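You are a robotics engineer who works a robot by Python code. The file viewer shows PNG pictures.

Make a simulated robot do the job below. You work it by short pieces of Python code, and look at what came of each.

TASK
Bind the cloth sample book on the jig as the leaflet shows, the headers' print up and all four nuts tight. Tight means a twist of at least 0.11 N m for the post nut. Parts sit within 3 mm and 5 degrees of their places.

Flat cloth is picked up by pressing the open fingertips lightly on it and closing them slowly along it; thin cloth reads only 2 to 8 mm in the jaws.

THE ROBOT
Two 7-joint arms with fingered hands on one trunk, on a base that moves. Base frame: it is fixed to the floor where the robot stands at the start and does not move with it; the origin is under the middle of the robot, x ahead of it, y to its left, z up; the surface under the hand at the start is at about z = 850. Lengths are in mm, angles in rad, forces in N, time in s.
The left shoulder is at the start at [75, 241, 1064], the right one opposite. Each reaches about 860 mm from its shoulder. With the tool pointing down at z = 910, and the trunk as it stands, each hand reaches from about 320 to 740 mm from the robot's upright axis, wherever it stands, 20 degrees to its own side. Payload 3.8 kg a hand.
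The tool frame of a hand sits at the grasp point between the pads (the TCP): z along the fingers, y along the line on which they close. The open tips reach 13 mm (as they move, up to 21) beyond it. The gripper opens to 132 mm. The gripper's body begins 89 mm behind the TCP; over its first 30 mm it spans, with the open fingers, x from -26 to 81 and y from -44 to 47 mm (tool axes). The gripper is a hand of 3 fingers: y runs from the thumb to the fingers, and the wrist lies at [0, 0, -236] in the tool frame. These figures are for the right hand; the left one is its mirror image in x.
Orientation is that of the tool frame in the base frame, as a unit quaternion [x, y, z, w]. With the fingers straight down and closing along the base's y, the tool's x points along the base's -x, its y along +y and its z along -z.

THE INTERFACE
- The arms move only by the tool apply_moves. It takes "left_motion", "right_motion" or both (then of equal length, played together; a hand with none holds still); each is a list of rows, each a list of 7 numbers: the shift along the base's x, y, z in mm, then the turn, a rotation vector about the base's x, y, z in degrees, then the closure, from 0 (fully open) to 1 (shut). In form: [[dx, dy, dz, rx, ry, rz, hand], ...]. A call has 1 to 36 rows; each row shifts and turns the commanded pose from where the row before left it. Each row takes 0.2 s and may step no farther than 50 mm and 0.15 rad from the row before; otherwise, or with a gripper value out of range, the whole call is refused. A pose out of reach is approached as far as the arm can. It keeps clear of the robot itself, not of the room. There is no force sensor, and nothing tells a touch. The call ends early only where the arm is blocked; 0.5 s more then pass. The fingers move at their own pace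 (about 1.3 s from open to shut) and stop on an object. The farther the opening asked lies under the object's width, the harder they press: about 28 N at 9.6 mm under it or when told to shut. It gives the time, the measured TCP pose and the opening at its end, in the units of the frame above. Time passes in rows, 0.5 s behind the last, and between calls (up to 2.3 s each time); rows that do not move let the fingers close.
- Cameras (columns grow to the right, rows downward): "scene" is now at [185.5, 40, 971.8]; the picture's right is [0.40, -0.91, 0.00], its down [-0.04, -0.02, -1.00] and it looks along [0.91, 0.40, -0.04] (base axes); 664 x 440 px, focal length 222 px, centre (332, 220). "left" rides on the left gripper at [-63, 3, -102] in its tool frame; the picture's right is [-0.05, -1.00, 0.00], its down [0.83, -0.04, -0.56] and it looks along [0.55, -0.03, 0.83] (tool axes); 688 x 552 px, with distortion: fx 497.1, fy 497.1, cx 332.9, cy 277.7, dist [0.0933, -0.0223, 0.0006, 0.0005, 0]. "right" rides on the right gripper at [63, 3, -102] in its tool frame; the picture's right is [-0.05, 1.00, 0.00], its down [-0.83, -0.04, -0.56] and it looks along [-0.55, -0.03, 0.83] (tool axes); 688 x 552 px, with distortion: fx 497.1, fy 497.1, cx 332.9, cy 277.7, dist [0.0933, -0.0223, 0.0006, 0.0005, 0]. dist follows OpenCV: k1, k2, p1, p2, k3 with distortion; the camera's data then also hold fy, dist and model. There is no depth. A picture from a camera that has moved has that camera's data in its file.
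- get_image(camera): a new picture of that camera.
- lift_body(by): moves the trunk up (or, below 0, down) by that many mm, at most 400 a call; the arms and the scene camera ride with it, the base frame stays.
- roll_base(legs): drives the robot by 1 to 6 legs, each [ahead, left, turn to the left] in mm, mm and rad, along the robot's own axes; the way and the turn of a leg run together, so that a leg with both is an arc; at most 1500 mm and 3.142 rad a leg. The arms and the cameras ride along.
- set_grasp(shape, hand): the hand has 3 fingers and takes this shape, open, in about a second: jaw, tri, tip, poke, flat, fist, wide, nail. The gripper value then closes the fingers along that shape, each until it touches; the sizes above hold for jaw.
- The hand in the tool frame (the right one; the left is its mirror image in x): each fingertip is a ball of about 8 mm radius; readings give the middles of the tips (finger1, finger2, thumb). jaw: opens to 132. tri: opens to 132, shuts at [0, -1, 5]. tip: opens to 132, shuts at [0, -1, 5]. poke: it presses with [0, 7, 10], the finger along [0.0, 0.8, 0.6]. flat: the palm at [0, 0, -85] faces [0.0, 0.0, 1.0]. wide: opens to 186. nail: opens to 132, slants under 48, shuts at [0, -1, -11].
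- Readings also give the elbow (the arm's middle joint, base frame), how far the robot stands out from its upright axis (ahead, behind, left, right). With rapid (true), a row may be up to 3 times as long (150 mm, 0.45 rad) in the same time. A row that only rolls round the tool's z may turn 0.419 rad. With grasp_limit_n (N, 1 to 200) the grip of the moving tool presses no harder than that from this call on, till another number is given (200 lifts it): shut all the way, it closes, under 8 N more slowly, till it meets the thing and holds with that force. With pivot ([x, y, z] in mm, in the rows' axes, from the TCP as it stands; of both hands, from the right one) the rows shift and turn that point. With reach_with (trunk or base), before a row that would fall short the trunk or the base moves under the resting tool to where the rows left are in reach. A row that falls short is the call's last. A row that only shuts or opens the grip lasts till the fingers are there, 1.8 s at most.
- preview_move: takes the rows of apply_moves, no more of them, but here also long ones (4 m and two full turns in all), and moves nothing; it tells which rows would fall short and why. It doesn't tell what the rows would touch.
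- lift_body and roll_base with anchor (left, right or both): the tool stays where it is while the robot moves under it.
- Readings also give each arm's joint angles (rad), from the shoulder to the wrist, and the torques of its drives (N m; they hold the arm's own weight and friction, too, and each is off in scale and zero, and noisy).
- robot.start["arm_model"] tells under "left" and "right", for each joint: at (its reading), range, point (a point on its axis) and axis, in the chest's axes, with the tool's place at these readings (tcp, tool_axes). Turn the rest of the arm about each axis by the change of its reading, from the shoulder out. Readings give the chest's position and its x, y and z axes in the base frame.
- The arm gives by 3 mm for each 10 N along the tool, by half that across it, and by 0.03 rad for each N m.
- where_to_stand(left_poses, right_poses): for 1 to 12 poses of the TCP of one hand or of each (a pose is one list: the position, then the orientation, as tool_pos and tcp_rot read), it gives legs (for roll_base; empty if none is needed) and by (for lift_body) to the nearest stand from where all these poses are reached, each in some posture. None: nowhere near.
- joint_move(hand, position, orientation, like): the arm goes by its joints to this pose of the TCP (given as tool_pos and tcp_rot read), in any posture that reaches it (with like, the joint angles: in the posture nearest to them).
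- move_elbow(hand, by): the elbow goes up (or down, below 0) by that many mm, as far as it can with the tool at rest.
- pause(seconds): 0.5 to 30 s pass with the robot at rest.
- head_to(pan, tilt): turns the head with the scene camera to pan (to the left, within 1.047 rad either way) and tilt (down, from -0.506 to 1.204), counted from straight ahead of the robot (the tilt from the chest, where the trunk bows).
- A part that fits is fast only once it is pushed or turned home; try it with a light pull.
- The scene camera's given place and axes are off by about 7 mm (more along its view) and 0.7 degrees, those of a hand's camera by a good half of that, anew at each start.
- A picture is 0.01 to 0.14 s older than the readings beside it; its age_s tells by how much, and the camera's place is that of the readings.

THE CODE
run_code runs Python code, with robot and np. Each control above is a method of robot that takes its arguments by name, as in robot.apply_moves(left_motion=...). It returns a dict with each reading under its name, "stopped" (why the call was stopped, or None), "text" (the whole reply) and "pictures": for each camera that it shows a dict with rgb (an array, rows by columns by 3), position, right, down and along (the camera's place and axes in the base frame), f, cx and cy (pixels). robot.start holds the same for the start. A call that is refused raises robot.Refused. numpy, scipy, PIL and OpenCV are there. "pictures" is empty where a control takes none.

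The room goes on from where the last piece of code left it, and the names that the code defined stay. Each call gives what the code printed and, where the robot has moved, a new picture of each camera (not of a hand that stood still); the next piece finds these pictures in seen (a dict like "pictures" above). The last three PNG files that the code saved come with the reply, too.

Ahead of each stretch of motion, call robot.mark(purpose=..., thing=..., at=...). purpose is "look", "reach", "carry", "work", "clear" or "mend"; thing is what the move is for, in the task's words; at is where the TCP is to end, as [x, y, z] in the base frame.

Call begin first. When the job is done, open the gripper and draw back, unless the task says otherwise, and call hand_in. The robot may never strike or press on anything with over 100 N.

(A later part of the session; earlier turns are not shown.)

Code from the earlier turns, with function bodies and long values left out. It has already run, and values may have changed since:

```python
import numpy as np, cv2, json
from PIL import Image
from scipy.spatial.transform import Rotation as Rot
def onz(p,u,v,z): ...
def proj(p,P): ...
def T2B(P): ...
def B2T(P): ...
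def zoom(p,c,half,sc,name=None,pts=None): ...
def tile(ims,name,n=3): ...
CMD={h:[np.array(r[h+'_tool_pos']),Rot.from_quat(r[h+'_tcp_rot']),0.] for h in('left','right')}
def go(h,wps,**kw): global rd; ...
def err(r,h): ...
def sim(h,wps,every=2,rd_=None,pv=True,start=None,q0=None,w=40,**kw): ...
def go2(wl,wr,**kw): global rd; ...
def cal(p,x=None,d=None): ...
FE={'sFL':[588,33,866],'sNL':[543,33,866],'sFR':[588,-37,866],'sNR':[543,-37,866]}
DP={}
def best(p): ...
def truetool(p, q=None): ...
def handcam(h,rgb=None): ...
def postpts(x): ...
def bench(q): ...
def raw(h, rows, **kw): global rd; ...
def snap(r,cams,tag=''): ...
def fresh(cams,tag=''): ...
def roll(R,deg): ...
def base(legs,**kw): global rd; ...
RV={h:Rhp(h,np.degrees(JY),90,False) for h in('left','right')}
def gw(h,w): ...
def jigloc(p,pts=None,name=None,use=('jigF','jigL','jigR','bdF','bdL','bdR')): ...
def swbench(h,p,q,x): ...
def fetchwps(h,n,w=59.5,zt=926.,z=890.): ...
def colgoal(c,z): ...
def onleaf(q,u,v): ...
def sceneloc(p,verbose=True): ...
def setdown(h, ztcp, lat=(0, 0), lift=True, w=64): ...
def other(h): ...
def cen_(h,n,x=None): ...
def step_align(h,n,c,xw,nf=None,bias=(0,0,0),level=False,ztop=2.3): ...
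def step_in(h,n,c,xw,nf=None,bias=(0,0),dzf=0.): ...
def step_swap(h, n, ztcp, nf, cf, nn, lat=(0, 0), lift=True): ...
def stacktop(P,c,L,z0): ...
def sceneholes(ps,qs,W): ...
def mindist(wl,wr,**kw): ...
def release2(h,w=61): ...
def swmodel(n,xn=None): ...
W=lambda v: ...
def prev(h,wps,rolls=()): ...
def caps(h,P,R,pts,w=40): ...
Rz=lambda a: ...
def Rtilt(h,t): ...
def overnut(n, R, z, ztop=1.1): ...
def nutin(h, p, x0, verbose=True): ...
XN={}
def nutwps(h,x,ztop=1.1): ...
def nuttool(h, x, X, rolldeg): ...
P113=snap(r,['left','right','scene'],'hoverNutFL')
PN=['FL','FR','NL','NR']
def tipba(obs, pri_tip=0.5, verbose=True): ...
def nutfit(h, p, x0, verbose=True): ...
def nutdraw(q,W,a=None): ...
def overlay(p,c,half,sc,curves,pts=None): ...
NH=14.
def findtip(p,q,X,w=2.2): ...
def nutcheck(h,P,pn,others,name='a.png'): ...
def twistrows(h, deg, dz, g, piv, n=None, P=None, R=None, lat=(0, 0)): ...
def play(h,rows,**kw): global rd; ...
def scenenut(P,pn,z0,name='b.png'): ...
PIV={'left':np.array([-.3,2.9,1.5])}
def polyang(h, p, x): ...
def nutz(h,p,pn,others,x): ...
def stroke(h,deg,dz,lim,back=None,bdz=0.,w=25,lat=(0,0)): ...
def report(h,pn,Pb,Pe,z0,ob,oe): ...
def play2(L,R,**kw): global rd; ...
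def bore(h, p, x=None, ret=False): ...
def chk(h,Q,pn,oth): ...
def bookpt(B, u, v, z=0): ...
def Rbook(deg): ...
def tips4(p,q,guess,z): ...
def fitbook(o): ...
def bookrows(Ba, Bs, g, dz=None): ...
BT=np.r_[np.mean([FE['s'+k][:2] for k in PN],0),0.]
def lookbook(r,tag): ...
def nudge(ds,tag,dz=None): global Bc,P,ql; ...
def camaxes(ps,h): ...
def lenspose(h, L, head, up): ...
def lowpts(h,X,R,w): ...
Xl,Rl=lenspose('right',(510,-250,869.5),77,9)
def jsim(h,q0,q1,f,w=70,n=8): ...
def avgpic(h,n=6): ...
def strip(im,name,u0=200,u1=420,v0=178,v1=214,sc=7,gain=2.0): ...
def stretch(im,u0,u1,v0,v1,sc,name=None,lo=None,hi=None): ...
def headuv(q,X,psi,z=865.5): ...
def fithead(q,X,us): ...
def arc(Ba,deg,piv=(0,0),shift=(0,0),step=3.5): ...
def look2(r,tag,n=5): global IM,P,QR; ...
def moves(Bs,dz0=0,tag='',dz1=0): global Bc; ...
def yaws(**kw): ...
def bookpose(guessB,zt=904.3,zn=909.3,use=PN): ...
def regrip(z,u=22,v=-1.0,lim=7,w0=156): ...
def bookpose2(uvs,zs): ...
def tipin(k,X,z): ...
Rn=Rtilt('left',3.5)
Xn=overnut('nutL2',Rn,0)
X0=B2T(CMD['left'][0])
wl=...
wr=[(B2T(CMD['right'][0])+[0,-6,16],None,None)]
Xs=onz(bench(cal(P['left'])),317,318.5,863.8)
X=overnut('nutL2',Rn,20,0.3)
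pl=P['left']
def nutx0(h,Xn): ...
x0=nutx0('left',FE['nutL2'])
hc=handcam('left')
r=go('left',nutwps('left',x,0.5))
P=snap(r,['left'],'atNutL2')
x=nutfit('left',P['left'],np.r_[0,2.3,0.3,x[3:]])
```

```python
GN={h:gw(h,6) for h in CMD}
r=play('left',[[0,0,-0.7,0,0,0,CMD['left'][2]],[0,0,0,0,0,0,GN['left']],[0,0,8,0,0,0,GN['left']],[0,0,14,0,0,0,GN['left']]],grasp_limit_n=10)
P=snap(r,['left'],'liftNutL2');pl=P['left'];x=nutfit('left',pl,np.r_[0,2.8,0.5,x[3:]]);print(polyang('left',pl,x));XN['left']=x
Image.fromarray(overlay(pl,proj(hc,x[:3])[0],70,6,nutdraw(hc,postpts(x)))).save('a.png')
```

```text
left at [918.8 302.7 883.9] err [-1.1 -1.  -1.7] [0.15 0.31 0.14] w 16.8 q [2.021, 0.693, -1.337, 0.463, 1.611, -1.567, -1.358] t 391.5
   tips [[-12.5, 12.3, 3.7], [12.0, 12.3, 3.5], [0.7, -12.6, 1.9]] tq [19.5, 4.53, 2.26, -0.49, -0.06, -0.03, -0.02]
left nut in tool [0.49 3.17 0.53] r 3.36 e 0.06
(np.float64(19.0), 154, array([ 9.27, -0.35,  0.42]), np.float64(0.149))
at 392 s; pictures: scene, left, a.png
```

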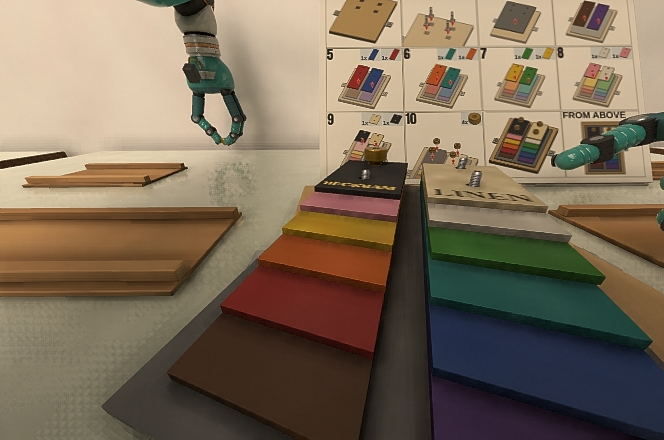

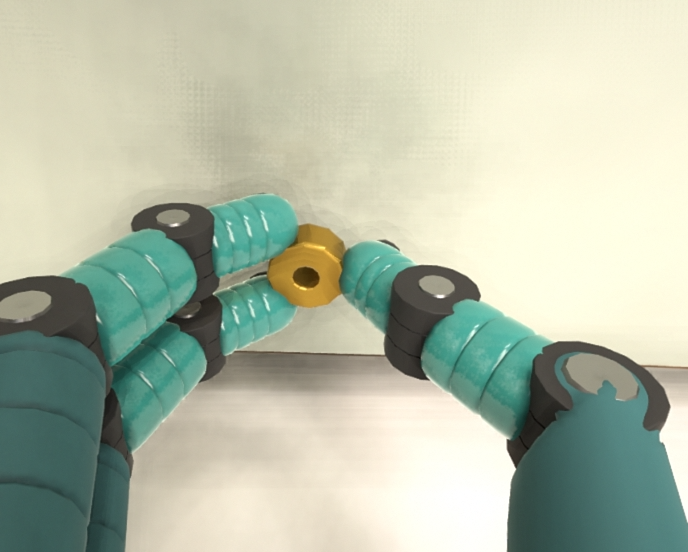

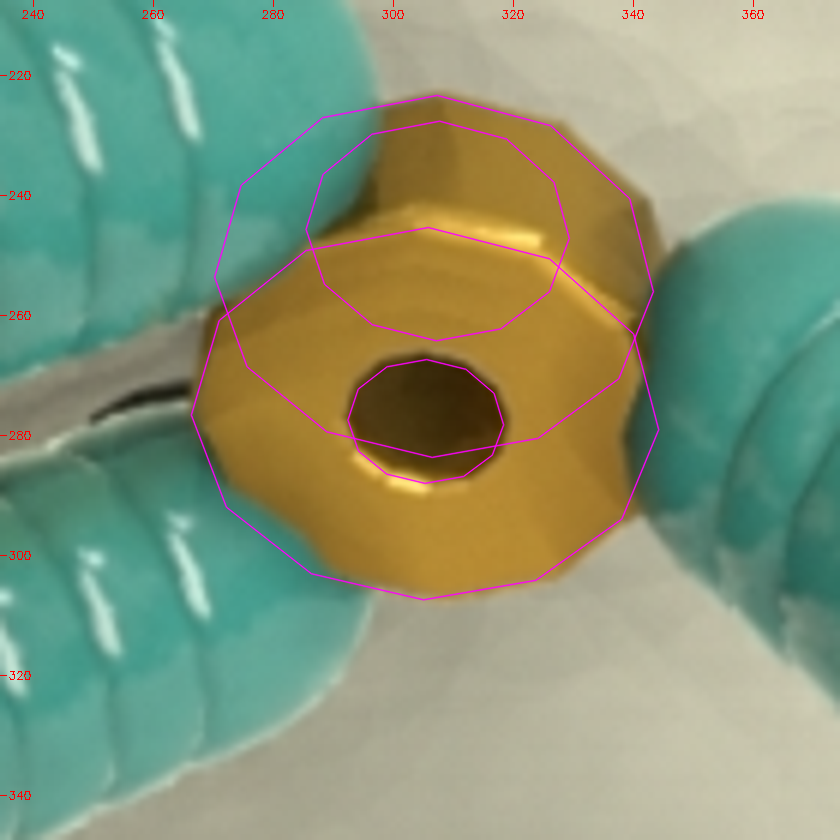

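```python
x=nutfit('left',pl,np.r_[-0.3,3.1,-0.8,np.pi,0,0]);XN['left']=x
TFR=np.array([567.1,-44.2,904.3]);Rw=roll(RV['left'],-145)
Xh=TFR+[0,0,NH+21]-B2T(Rw.apply(x[:3]))
robot.mark(purpose='carry',thing='post nut to the far right post',at=[float(v) for v in T2B(Xh-[0,0,25])])
wl=[((880,295,925),roll(RV['left'],-8),None),((700,215,965),roll(RV['left'],-55),None),((590,60,960),roll(RV['left'],-110),None),(Xh,Rw,None,30)]
wr=[(Xl+[0,0,0],None,None)]
_=sim('left',wl,4,pv=False,astep=.14,w=14)
r=go2(wl,wr,astep=.14)
P=snap(r,['left','right'],'hovFR');x=XN['left']=nutfit('left',P['left'],XN['left']);look2(r,'hovFR',3);xt,Xt=tipin('FR',TFR,904.3)
```

```text
left nut in tool [-0.29  3.18 -0.8 ] r 3.32 e 0.06
0 [920. 304. 886.] [ 2.02  0.72 -1.33  0.5   1.61 -1.56 -1.34] 0.0 0.0 elb [ 610.  345. 1104.] wr [ 906.  304. 1122.] [(59, 'box-wall'), (62, 'fing-table')]
4 [816. 274. 947.] [ 2.05  1.05 -1.3   1.27  1.72 -1.7  -0.46] 0.0 0.0 elb [ 571.  441. 1142.] wr [ 816.  274. 1183.] [(124, 'fing-table'), (124, 'fing-table')]
8 [699. 215. 965.] [ 2.12  1.18 -1.28  1.8   1.84 -1.67  0.52] 0.0 0.0 elb [ 547.  469. 1165.] wr [ 699.  215. 1201.] [(102, 'fing-leaf'), (106, 'tip-leaf')]
12 [626. 131. 963.] [ 2.22  1.04 -1.32  1.99  1.91 -1.59  1.4 ] 0.0 0.0 elb [ 567.  424. 1185.] wr [ 626.  131. 1200.] [(74, 'tip-leaf'), (76, 'fing-leaf')]
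16 [582.  37. 958.] [ 2.35  0.77 -1.39  1.94  1.94 -1.49  2.16] 0.0 0.0 elb [ 588.  336. 1207.] wr [ 582.   37. 1194.] [(90, 'tip-leaf'), (96, 'fing-leaf')]
20 [565. -47. 938.] [ 2.42  0.51 -1.46  1.76  1.95 -1.41  2.69] 0.0 0.0 elb [ 587.  249. 1212.] wr [ 565.  -47. 1175.] [(95, 'tip-leaf'), (106, 'fing-leaf')]
left at [563.8 -47.1 939.3] err [-1.2 -0.4  0.8] [-0.28 -0.5   0.05] w 16.1 q [2.442, 0.51, -1.484, 1.765, 1.962, -1.388, 2.693] t 396.0
right at [ 539.  -134.3  883. ] err [ 2.5 -1.3  0.2] [-0.2   0.09  0.05] w 71.0 q [1.522, 2.032, -1.665, 2.423, 0.058, 0.503, -0.6] t 396.0
left nut in tool [-0.37  2.61 -0.8 ] r 3.55 e 0.05
book [557.   -4.4 -18.3] {'FL': [286.0, 310.0, 316.0], 'FR': [287.0, 319.0, 327.0], 'NL': [367.0, 392.0, 394.0], 'NR': [395.0, 428.0, 429.0]}
loc left 0 pts 2 lines d [ 1.01 -0.5  -0.35  0.03  0.09 -0.05] res [ 0.1 -0.1  0.6 -0.4]
[('jigF', 32), ('jigR', 31)]
FR [566.2 -44.3 904.3] in tool [ 0.34  4.3  35.06] TCP [563.8  -47.9  939.36] cmd [565.03 -46.63 938.5 ]
at 396 s; pictures: scene, right, left, a.png, b.png
```

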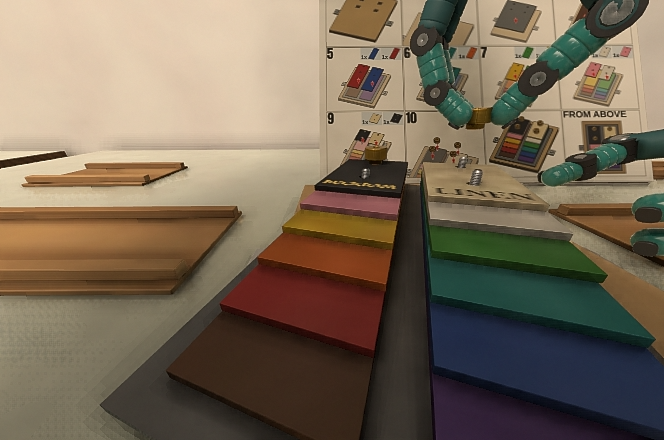

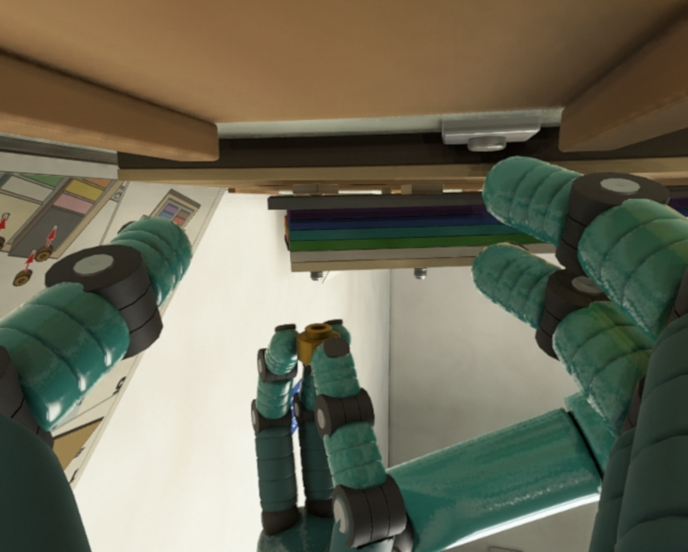

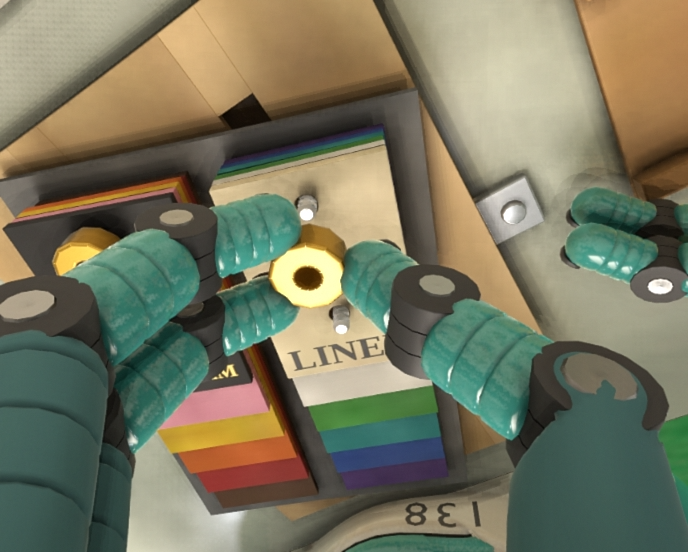

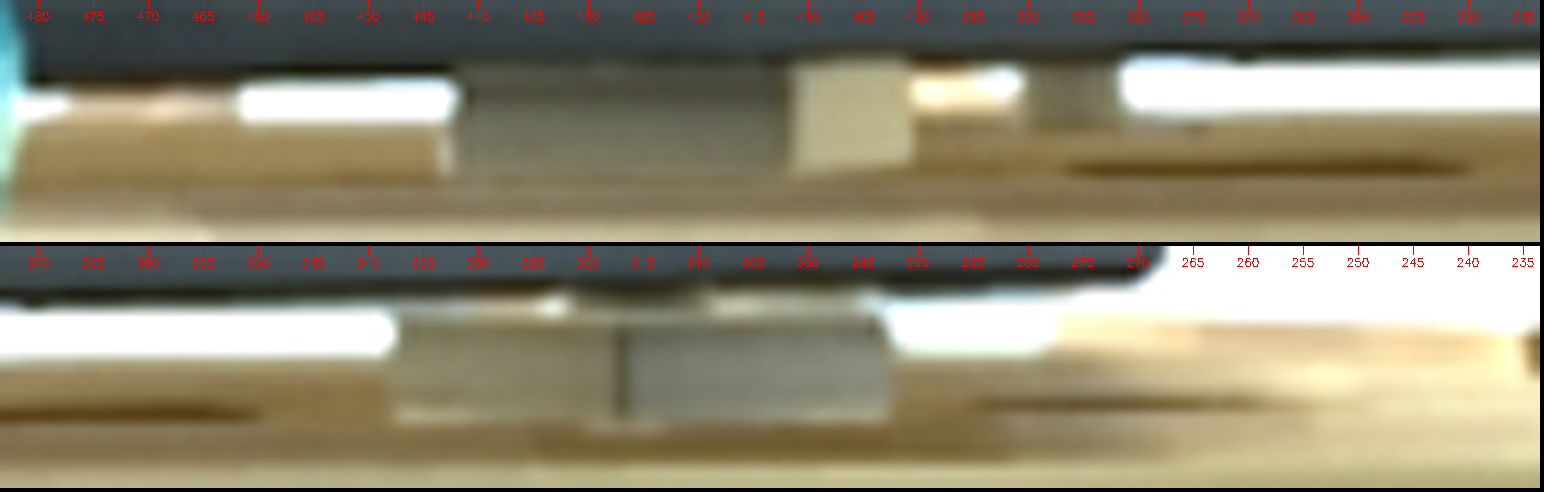

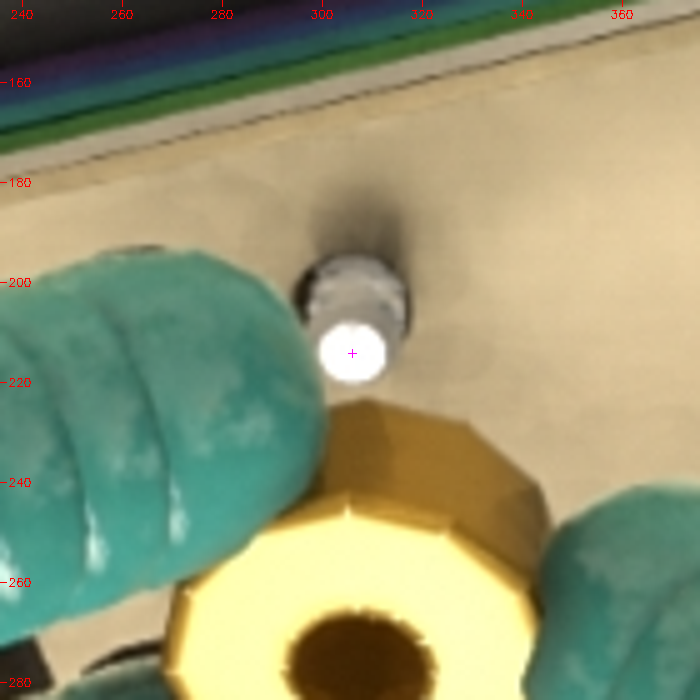

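```python
Ps=fresh(['scene'],'hovFR')['scene'];qs=bench(cal(Ps,None,DP[P113['scene']['id']]));pl=P['left'];ql=best(pl);T,Rt=truetool(pl,ql)
def nutbottom(T,Rt,x,off=(0,-0.8)): return B2T(T+Rt.apply(x[:3]+[off[0],off[1],NH]))
Nb=nutbottom(T,Rt,np.r_[-0.33,2.85,-0.8]);print('nut bottom',Nb.round(2),'tip',Xt.round(2),(Xt-Nb).round(2))
pr=dict(rgb=np.clip(IM*1.3,0,255).astype(np.uint8))
tile([zoom(pr,(318,305),(36,40),9,pts=[proj(QR,Nb)[0],proj(QR,Xt)[0]]),zoom(Ps,(472,138),(30,36),10,pts=[proj(qs,Nb)[0],proj(qs,Xt)[0]])],'a.png',2)
print(proj(QR,Nb),proj(QR,Xt),proj(qs,Nb),proj(qs,Xt))
```

```text
nut bottom [565.32 -46.46 926.16] tip [566.2 -44.3 904.3] [  0.88   2.16 -21.86]
[[317.4435013  329.54760396]] [[316.45949033 279.24258155]] [[474.33261514 127.04785539]] [[463.325078   156.78934565]]
at 396 s; pictures: a.png
```

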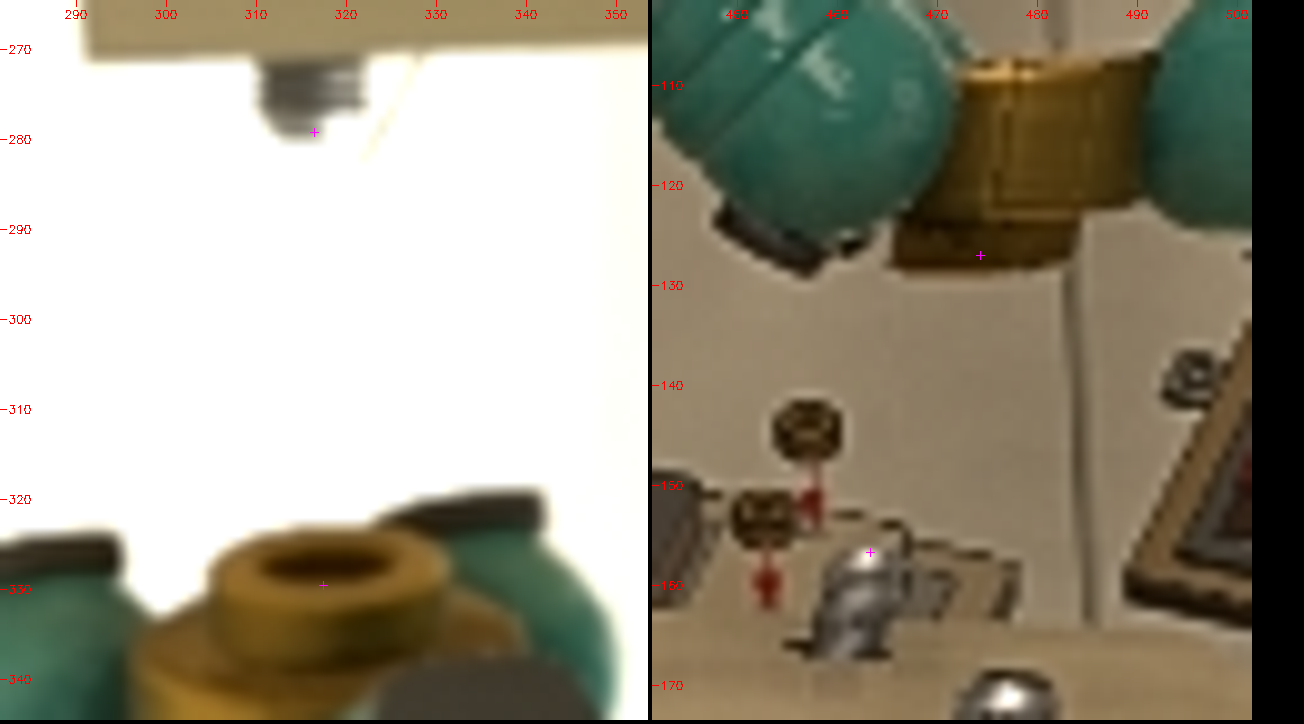

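```python
XN['left'][:3]=[0.1,2.85,0.0]
X0=B2T(CMD['left'][0]);r=go('left',[(X0+[1.1,2.3,-10],None,None,8),(X0+[1.1,2.3,-19.2],None,None,7)])
def sidecheck(r,tag,Xt):
    global Ps,qs
    look2(r,tag,2);Image.open('a.png').save('b.png');Ps=fresh(['scene'],tag)['scene'];qs=bench(cal(Ps,None,DP[P113['scene']['id']]));pl=P['left'];ql=jigloc(pl,None,None,('jigF','jigL','jigR'));T,Rt=truetool(pl,ql)
    x=nutfit('left',pl,XN['left']);Nb=nutbottom(T,Rt,x);print('TCP',B2T(T).round(2),'nut bottom',Nb.round(2),'tip-nut',(Xt-Nb).round(2))
    tile([zoom(dict(rgb=IM.astype(np.uint8)),proj(QR,Xt)[0]+[0,8],(30,26),11,pts=[proj(QR,Nb)[0],proj(QR,Xt)[0]]),zoom(Ps,proj(qs,Xt)[0]-[0,4],(24,22),13,pts=[proj(qs,Nb)[0],proj(qs,Xt)[0]])],'a.png',2);return x
x=sidecheck(r,'lowFR',Xt)
```

```text
left at [567.8 -45.1 920.1] err [ 1.7 -0.8  0.8] [-0.28 -0.5  -0.06] w 16.1 q [2.424, 0.506, -1.518, 1.778, 1.934, -1.347, 2.693] t 397.2
book [557.   -4.4 -18.3] {'FL': [286.0, 310.0, 317.0], 'FR': [287.0, 319.0, 327.0], 'NL': [367.0, 392.0, 394.0], 'NR': [395.0, 428.0, 429.0]}
loc left 0 pts 2 lines d [ 0.8  -0.4  -0.3   0.02  0.05 -0.02] res [ 0.1 -0.1  0.1 -0. ]
[('jigF', 30), ('jigR', 27)]
left nut in tool [0.16 2.62 0.  ] r 3.58 e 0.05
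TCP [566.81 -45.61 919.72] nut bottom [567.82 -44.09 905.72] tip-nut [-1.62 -0.21 -1.42]
at 397 s; pictures: scene, left, b.png, a.png
```

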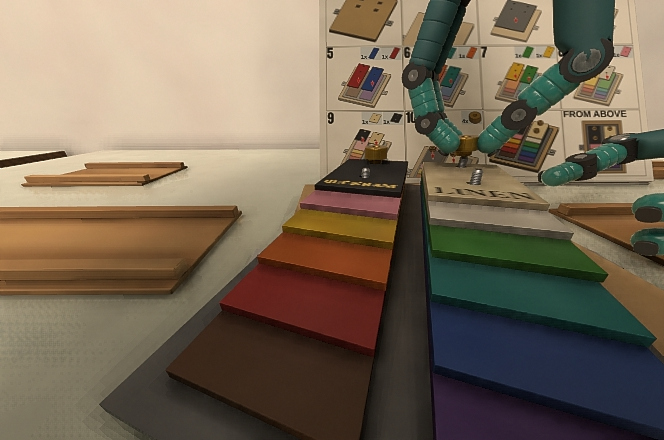

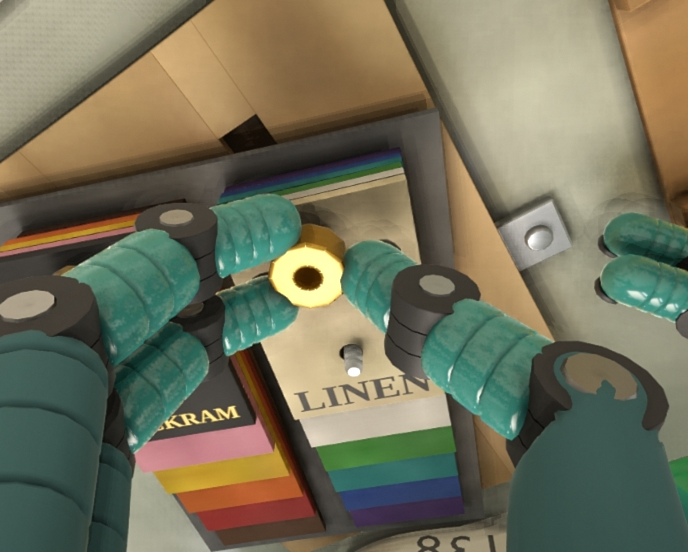

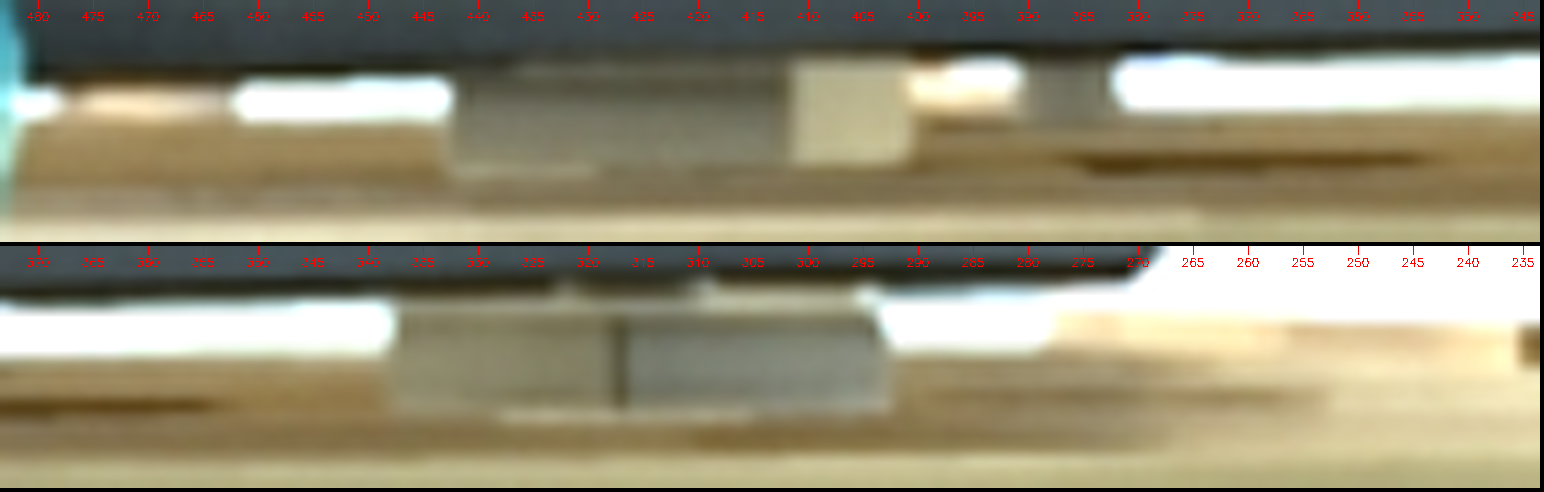

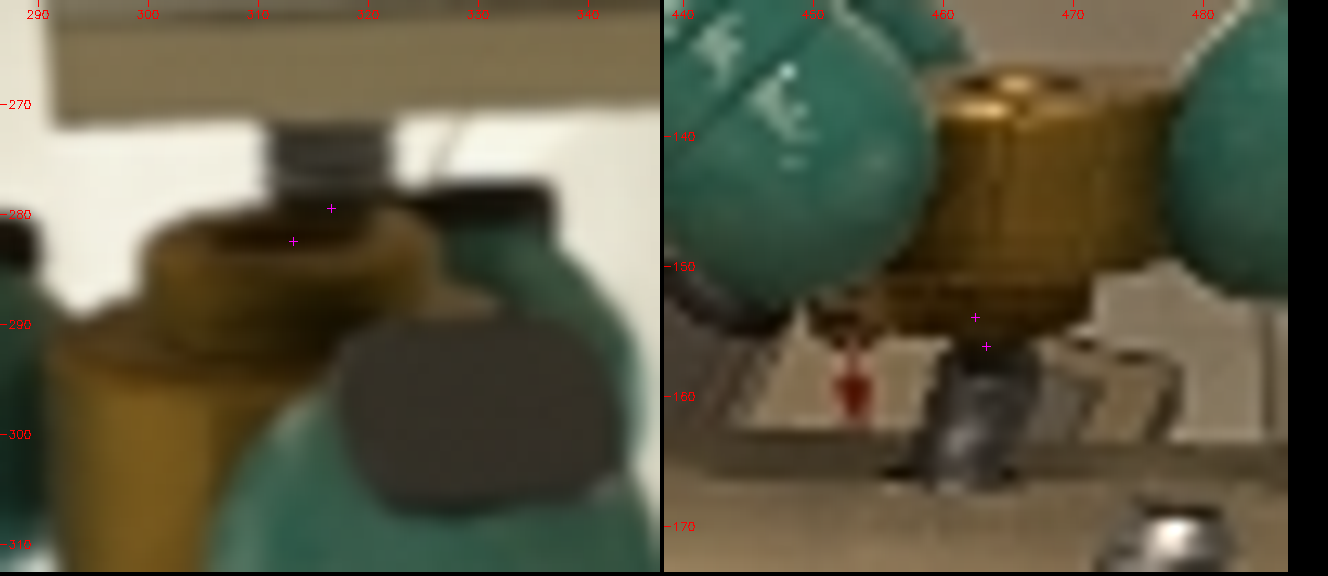

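```python
g=CMD['left'][2];r=raw('left',[[-1.4,-0.1,-0.3,0,0,0,g],[0,0,-1.2,0,0,0,g]]);x=sidecheck(r,'lowFR2',Xt)
```

```text
left at [565.1 -45.6 918.1] err [ 0.4 -1.1  0.3] [-0.38 -0.44 -0.06] w 16.1 q [2.423, 0.504, -1.518, 1.785, 1.932, -1.344, 2.7] t 397.9
book [557.   -4.4 -18.3] {'FL': [286.0, 310.0, 317.0], 'FR': [287.0, 319.0, 327.0], 'NL': [367.0, 392.0, 394.0], 'NR': [395.0, 428.0, 429.0]}
loc left 0 pts 2 lines d [ 0.52 -0.71 -0.52  0.04  0.03 -0.01] res [ 0.1 -0.   0.1  0. ]
[('jigF', 28), ('jigR', 28)]
left nut in tool [0.16 2.62 0.  ] r 3.58 e 0.05
TCP [565.32 -45.68 918.44] nut bottom [566.33 -44.17 904.44] tip-nut [-0.13 -0.13 -0.14]
at 398 s; pictures: scene, b.png, a.png
```

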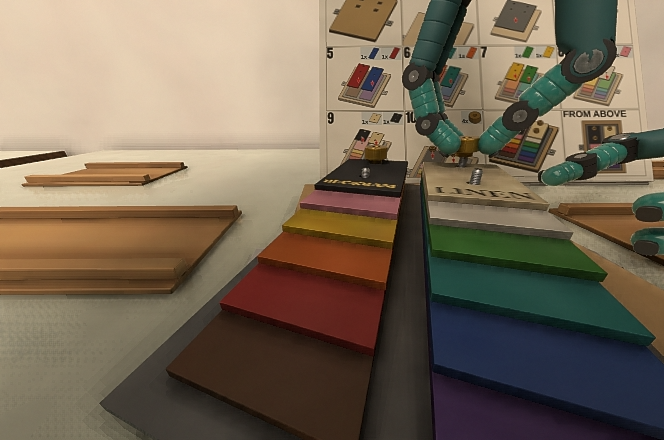

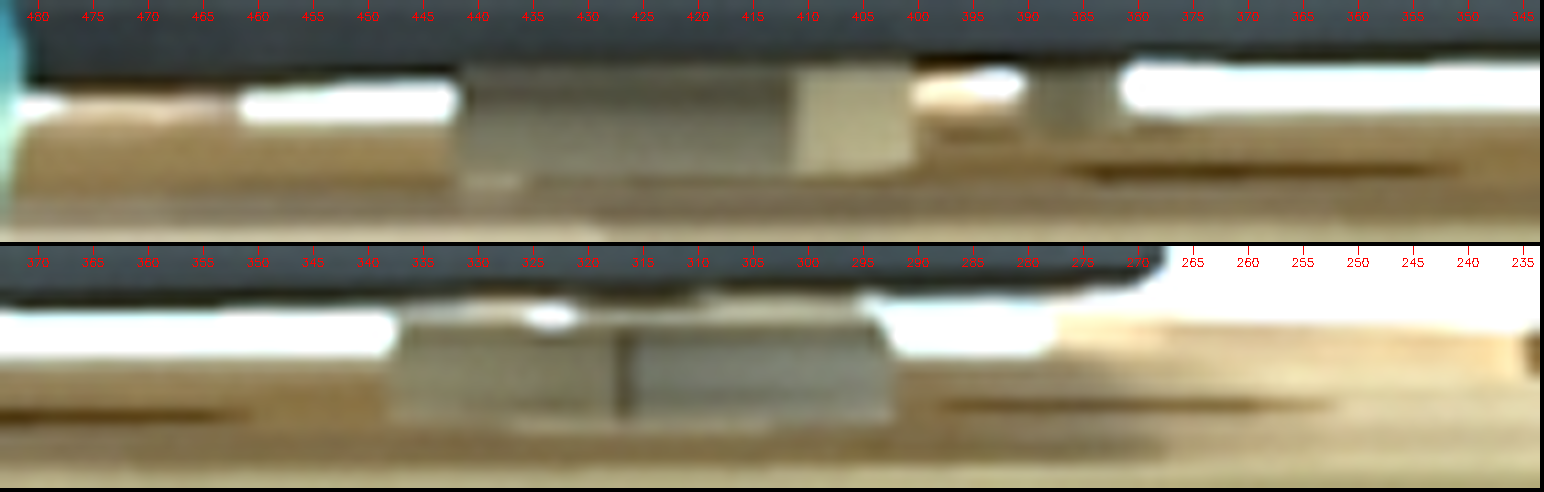

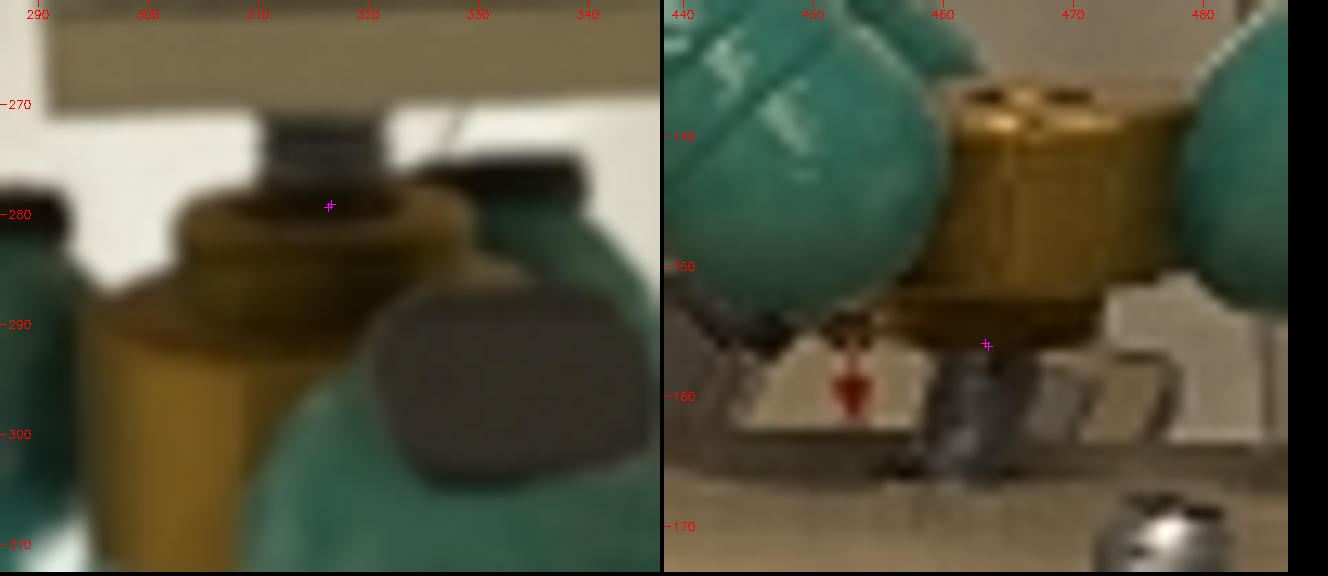

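```python
robot.mark(purpose='work',thing='post nut (far right): start it on its post',at=[float(v) for v in CMD['left'][0]-[0,0,4]])
PIV['left']=np.array([0.1,2.1,1.5]);rows,_,_=twistrows('left',100,-0.6,g,PIV['left'])
r=play('left',[[0,0,-1.6,0,0,0,g],[0,0,-1.6,0,0,0,g]]+rows);x=sidecheck(r,'twFR1',Xt)
```

```text
left at [564.7 -41.9 912.3] err [ 0.4 -0.7 -1.7] [-0.02  0.11  0.11] w 15.8 q [2.276, 0.489, -1.368, 1.789, 1.819, -1.491, 1.004] t 400.0
   tips [[-12.0, 11.6, 4.0], [12.2, 12.0, 4.4], [-0.3, -14.6, 2.2]] tq [14.63, 3.83, 4.7, -1.06, 0.08, -0.17, 0.02]
book [557.   -4.4 -18.3] {'FL': [286.0, 310.0, 316.0], 'FR': [287.0, 319.0, 327.0], 'NL': [367.0, 392.0, 394.0], 'NR': [395.0, 428.0, 429.0]}
loc left 0 pts 2 lines d [ 0.02 -0.66  0.23  0.1   0.01 -0.11] res [ 0.5 -0.5 -0.  -0. ]
[('jigF', 30), ('jigL', 9)]
left nut in tool [0.1  2.28 0.  ] r 3.25 e 0.03
TCP [564.7  -42.36 912.96] nut bottom [565.79 -43.33 898.96] tip-nut [ 0.41 -0.97  5.34]
at 400 s; pictures: scene, left, b.png, a.png
```

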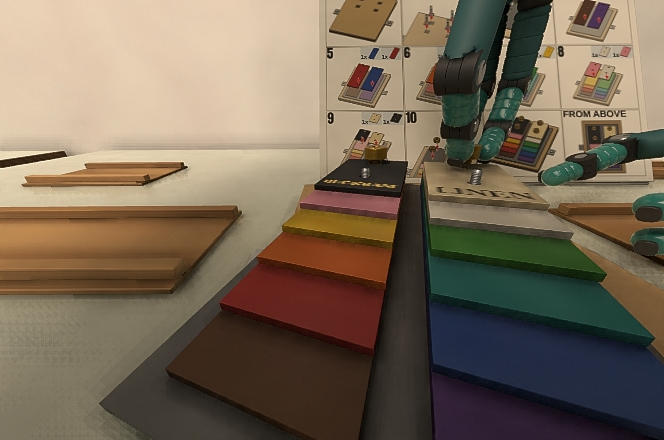

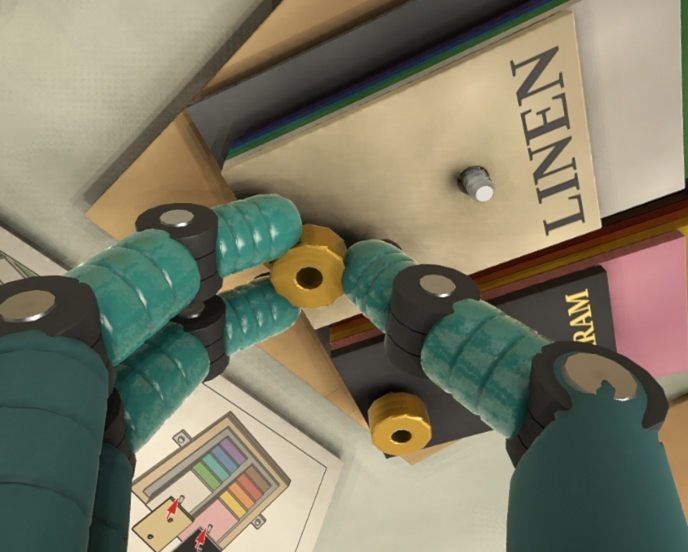

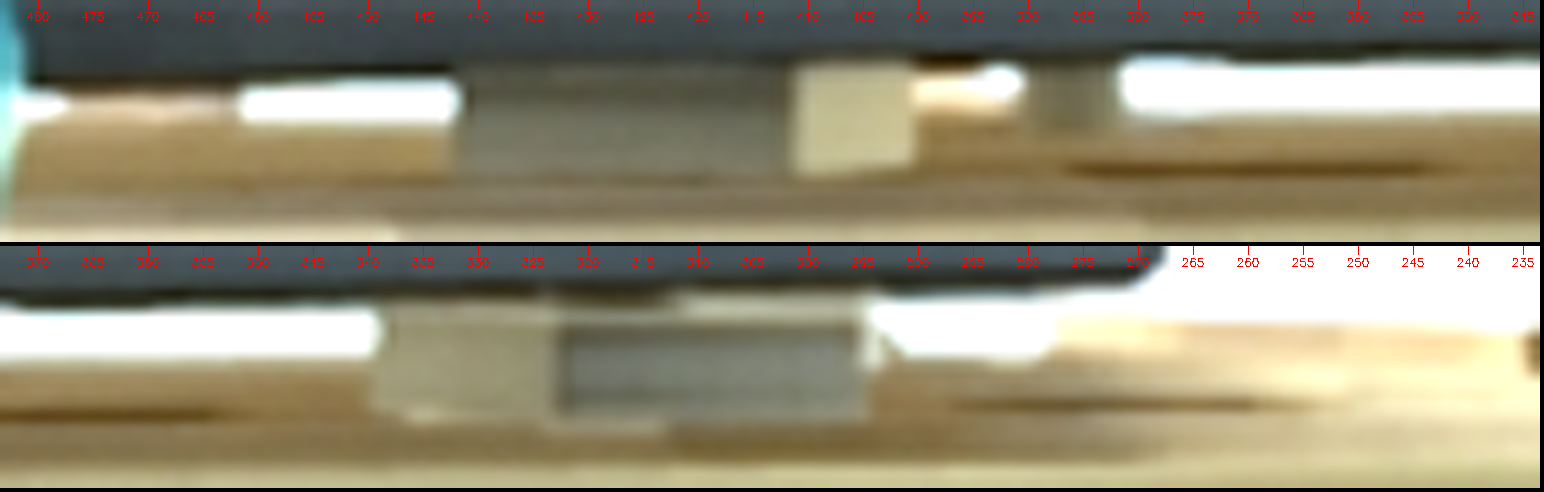

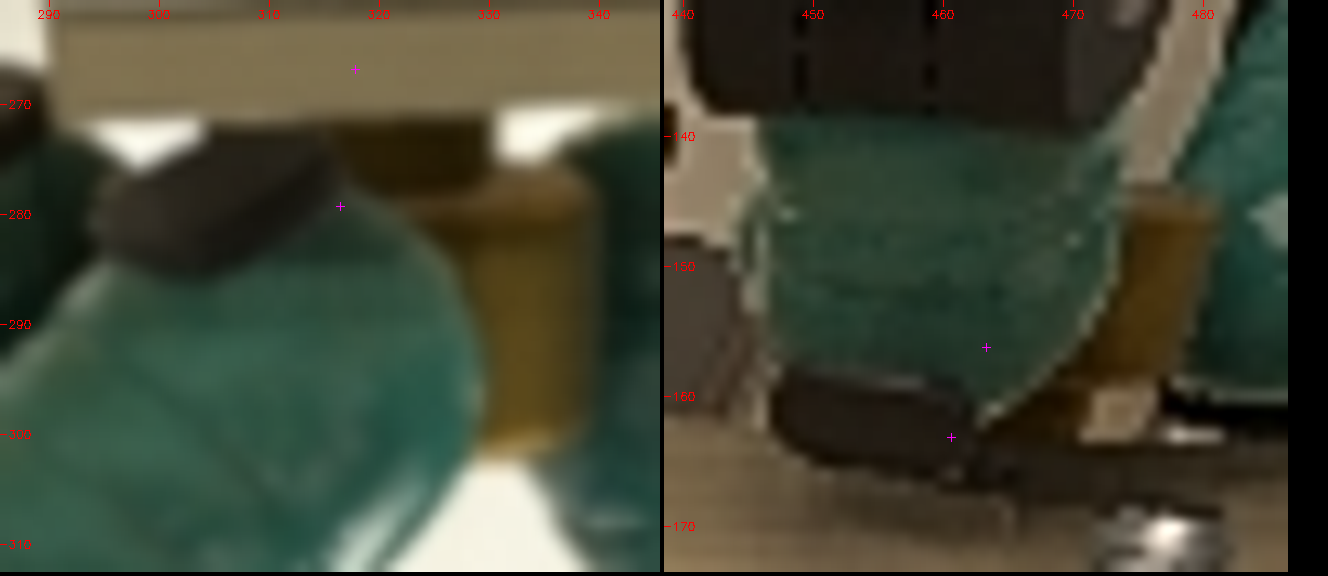

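```python
yaws(FR=(295,323,339.3),NR=(400.3,411.4,442))
robot.mark(purpose='mend',thing='far right post: turn its head square by its nut',at=[float(v) for v in CMD['left'][0]])
rows,_,_=twistrows('left',35,0.5,g,PIV['left'],n=4);r=play('left',rows);look2(r,'twFR2')
```

```text
FR (np.float64(16.7), np.float64(-1.88), array([-0.1,  0. ,  0.1, -0.3]))
NR (np.float64(-24.6), np.float64(-1.06), array([-0.1, -0.2,  0.3, -0.2]))
left at [566.1 -40.5 914. ] err [ 0.7  0.1 -0.5] [ 0.04  0.34 -0.13] w 14.7 q [2.231, 0.483, -1.326, 1.785, 1.789, -1.534, 0.391] t 401.3
   tips [[-12.1, 11.3, 3.0], [12.2, 12.0, 4.4], [-0.4, -14.0, 3.2]] tq [14.45, 3.79, 5.28, -1.11, 0.14, -0.17, -0.02]
book [557.   -4.4 -18.3] {'FL': [286.0, 310.0, 316.0], 'FR': [287.0, 319.0, 327.0], 'NL': [367.0, 392.0, 394.0], 'NR': [395.0, 428.0, 429.0]}
at 401 s; pictures: scene, left, a.png
```

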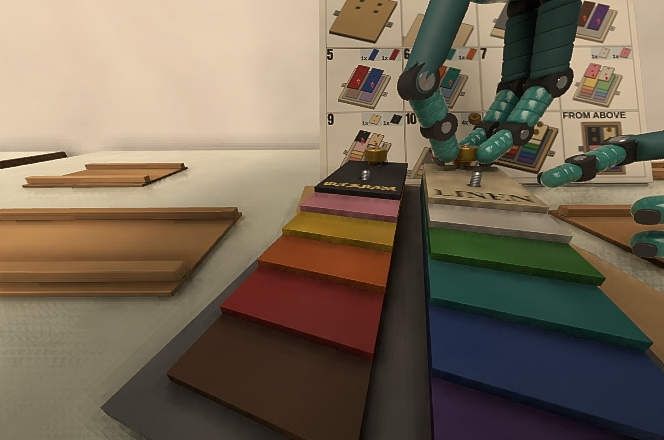

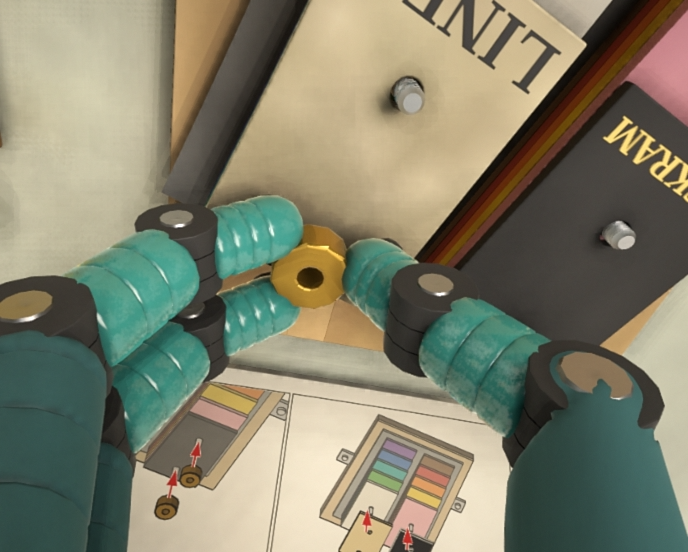

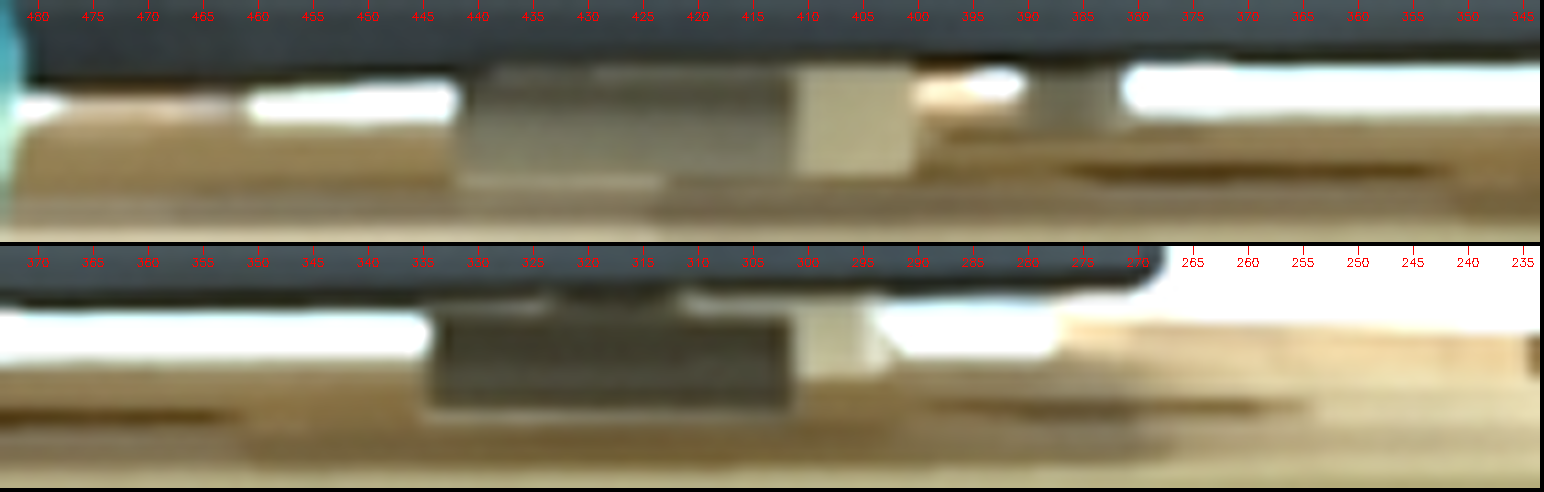

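```python
NLp=np.array([546.2,35.5]);PK={k:FE['s'+k][:2]-[0,0.2] for k in PN}
def nutxy():
    pl=P['left'];ql=jigloc(pl,None,None,('jigF','jigL','jigR'));T,Rt=truetool(pl,ql);x=nutfit('left',pl,XN['left']);N=B2T(T+Rt.apply(x[:3]));print('TCP',B2T(T).round(2),'nut top',N.round(2));return N,x
N,x=nutxy();PIV['left']=np.r_[x[:2],1.5]
def nutrows(h,ds,g):
    # ds: rows of (dU,dV,dz,turn ccw) of the held nut
    Pc,Rc=CMD[h][0],CMD[h][1];C=Pc+Rc.apply(PIV[h]);rows=[]
    for d in ds:
        C=C+T2B(d[:3]);Rc=Rot.from_rotvec([0,0,np.radians(d[3])])*Rc;Pn=C-Rc.apply(PIV[h]);rows.append(list(map(float,np.r_[Pn-Pc,0,0,d[3],g])));Pc=Pn
    return rows
a0=np.arctan2(*(N[:2]-NLp)[::-1]);a1=np.arctan2(*(PK['FR']-NLp)[::-1])+1.5/83;r0=np.linalg.norm(N[:2]-NLp);r1=np.linalg.norm(PK['FR']-NLp);print(np.degrees([a0,a1]),r0,r1)
w=np.ones(8);w[0]=w[-1]=.5;t=np.r_[0,np.cumsum(w)]/w.sum();pts=NLp+((r0+(r1-r0)*t)*np.array([np.cos(a0+(a1-a0)*t),np.sin(a0+(a1-a0)*t)])).T
ds=[[0,0,0,-3.5]]+[np.r_[d,0,19*dt] for d,dt in zip(np.diff(pts,axis=0),np.diff(t))]
robot.mark(purpose='mend',thing='the sample book: swing it back over the pockets',at=[float(v) for v in CMD['left'][0]+T2B(np.r_[pts[-1]-pts[0],0])])
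r=play('left',nutrows('left',ds,g));Bc=BT.copy();look2(r,'swing1');N,x=nutxy()
```

```text
loc left 0 pts 3 lines d [-0.57 -0.18  0.34  0.03 -0.02 -0.12] res [ 1.3 -1.2 -0.1 -0.   0.7 -0.7]
[('jigF', 13), ('jigL', 12), ('jigR', 19)]
left nut in tool [0.14 2.07 0.  ] r 3.24 e 0.04
TCP [566.24 -41.35 913.61] nut top [566.73 -43.37 913.61]
[-75.41182272 -56.28848043] 81.49799276077498 83.17338400144916
left at [590.4 -31.7 913.8] err [-0.2 -0.6 -0.7] [-0.01  0.46  0.3 ] w 14.1 q [2.22, 0.52, -1.339, 1.742, 1.789, -1.534, 0.586] t 403.4
   tips [[-12.0, 12.6, 4.3], [11.3, 13.1, 4.2], [0.0, -13.2, 3.1]] tq [14.6, 5.24, 4.48, -1.53, -0.35, -0.21, 0.05]
book [568.7   0.8   0. ] {'FL': [291.0, 313.0, 319.0], 'FR': [243.0, 272.0, 282.0], 'NL': [368.0, 392.0, 395.0], 'NR': [343.0, 374.0, 379.0]}
loc left 0 pts 2 lines d [-0.39 -0.05 -0.17  0.01 -0.02 -0.04] res [ 0.2 -0.2  0.   0. ]
[('jigF', 6), ('jigR', 23)]
left nut in tool [0.19 2.68 0.  ] r 3.16 e 0.08
TCP [590.99 -31.82 914.41] nut top [592.32 -34.15 914.4 ]
at 403 s; pictures: scene, left, a.png
```

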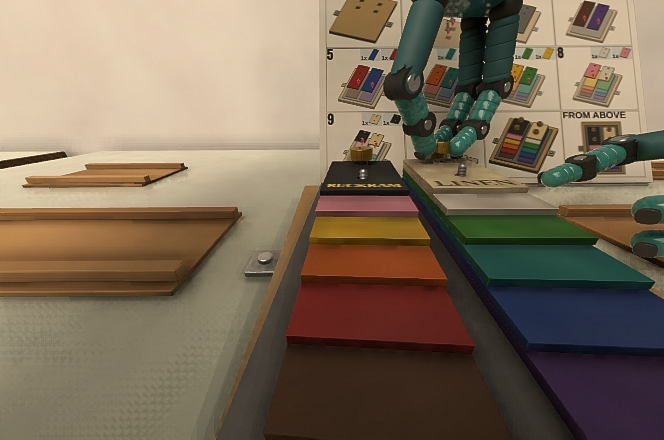

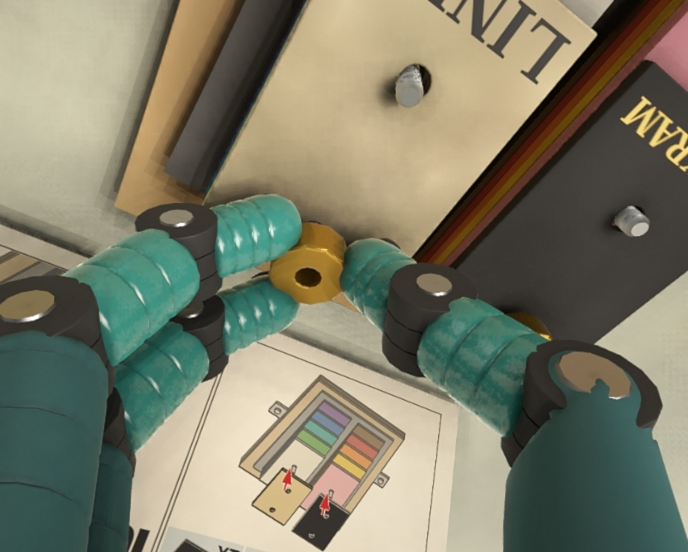

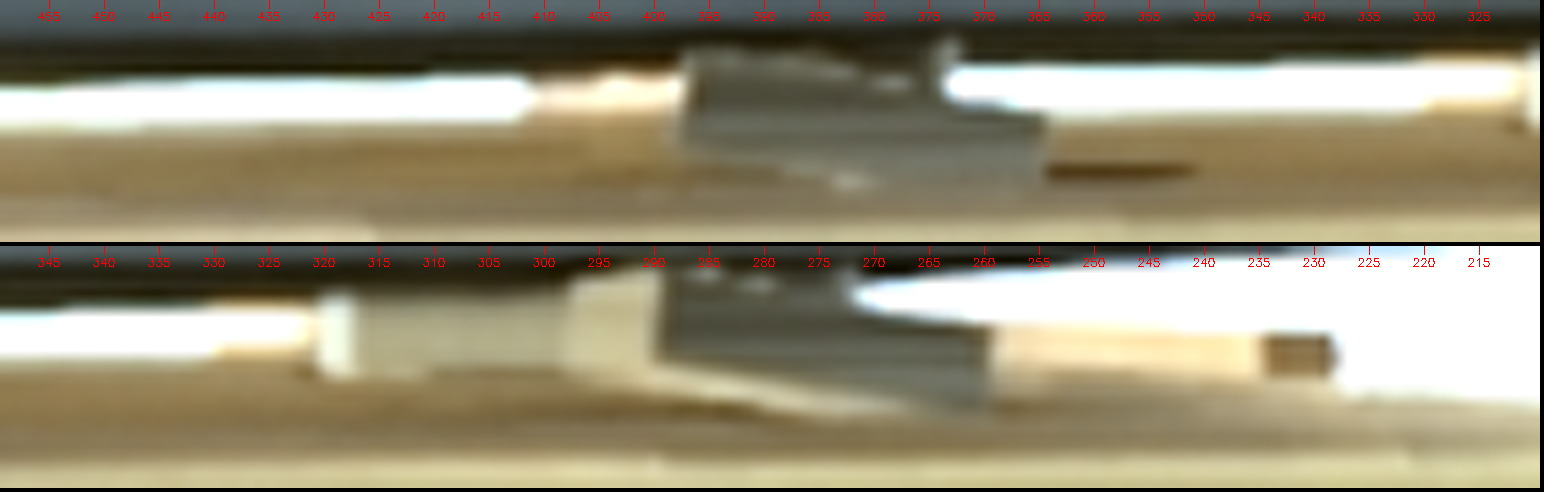

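```python
d=np.array([5.9,3.9])/4
r=play('left',nutrows('left',[[*d,0,1.2]]*4,g));look2(r,'swing2');N,x=nutxy()
for k in('FR','NR','FL'): print(k,'pocket u',proj(QR,[[PK[k][0]+a,PK[k][1]+b,863.7] for a,b in((7.4,-7.4),(-7.4,-7.4),(-7.4,7.4))])[:,0].round(1))
print('corner',proj(QR,FE['jigFR']));zoom(dict(rgb=IM.astype(np.uint8)),(120,176),12,14,'b.png');
```

```text
left at [596.2 -29.3 913.2] err [-0.  -2.  -1.3] [-0.27  0.67 -0.04] w 14.0 q [2.217, 0.532, -1.342, 1.737, 1.791, -1.531, 0.644] t 404.6
   tips [[-12.0, 12.6, 4.3], [11.3, 13.1, 4.2], [0.0, -13.2, 3.1]] tq [15.76, 5.42, 5.13, -1.4, -0.36, -0.41, 0.04]
book [568.7   0.8   0. ] {'FL': [291.0, 313.0, 319.0], 'FR': [243.0, 272.0, 282.0], 'NL': [368.0, 392.0, 395.0], 'NR': [343.0, 375.0, 379.0]}
loc left 0 pts 2 lines d [ 0.15 -1.03 -0.12  0.05  0.01  0.  ] res [-0.  -0.1  0.   0. ]
[('jigF', 9), ('jigR', 21)]
left nut in tool [-0.11  2.71  0.  ] r 3.17 e 0.08
TCP [596.05 -28.66 913.88] nut top [597.31 -31.06 913.88]
FR pocket u [245.9 278.1 288.7]
NR pocket u [346.8 382.  386.3]
FL pocket u [293.4 318.3 324.5]
corner [[115.85861636 180.02660939]]
at 405 s; pictures: scene, left, a.png, b.png
```

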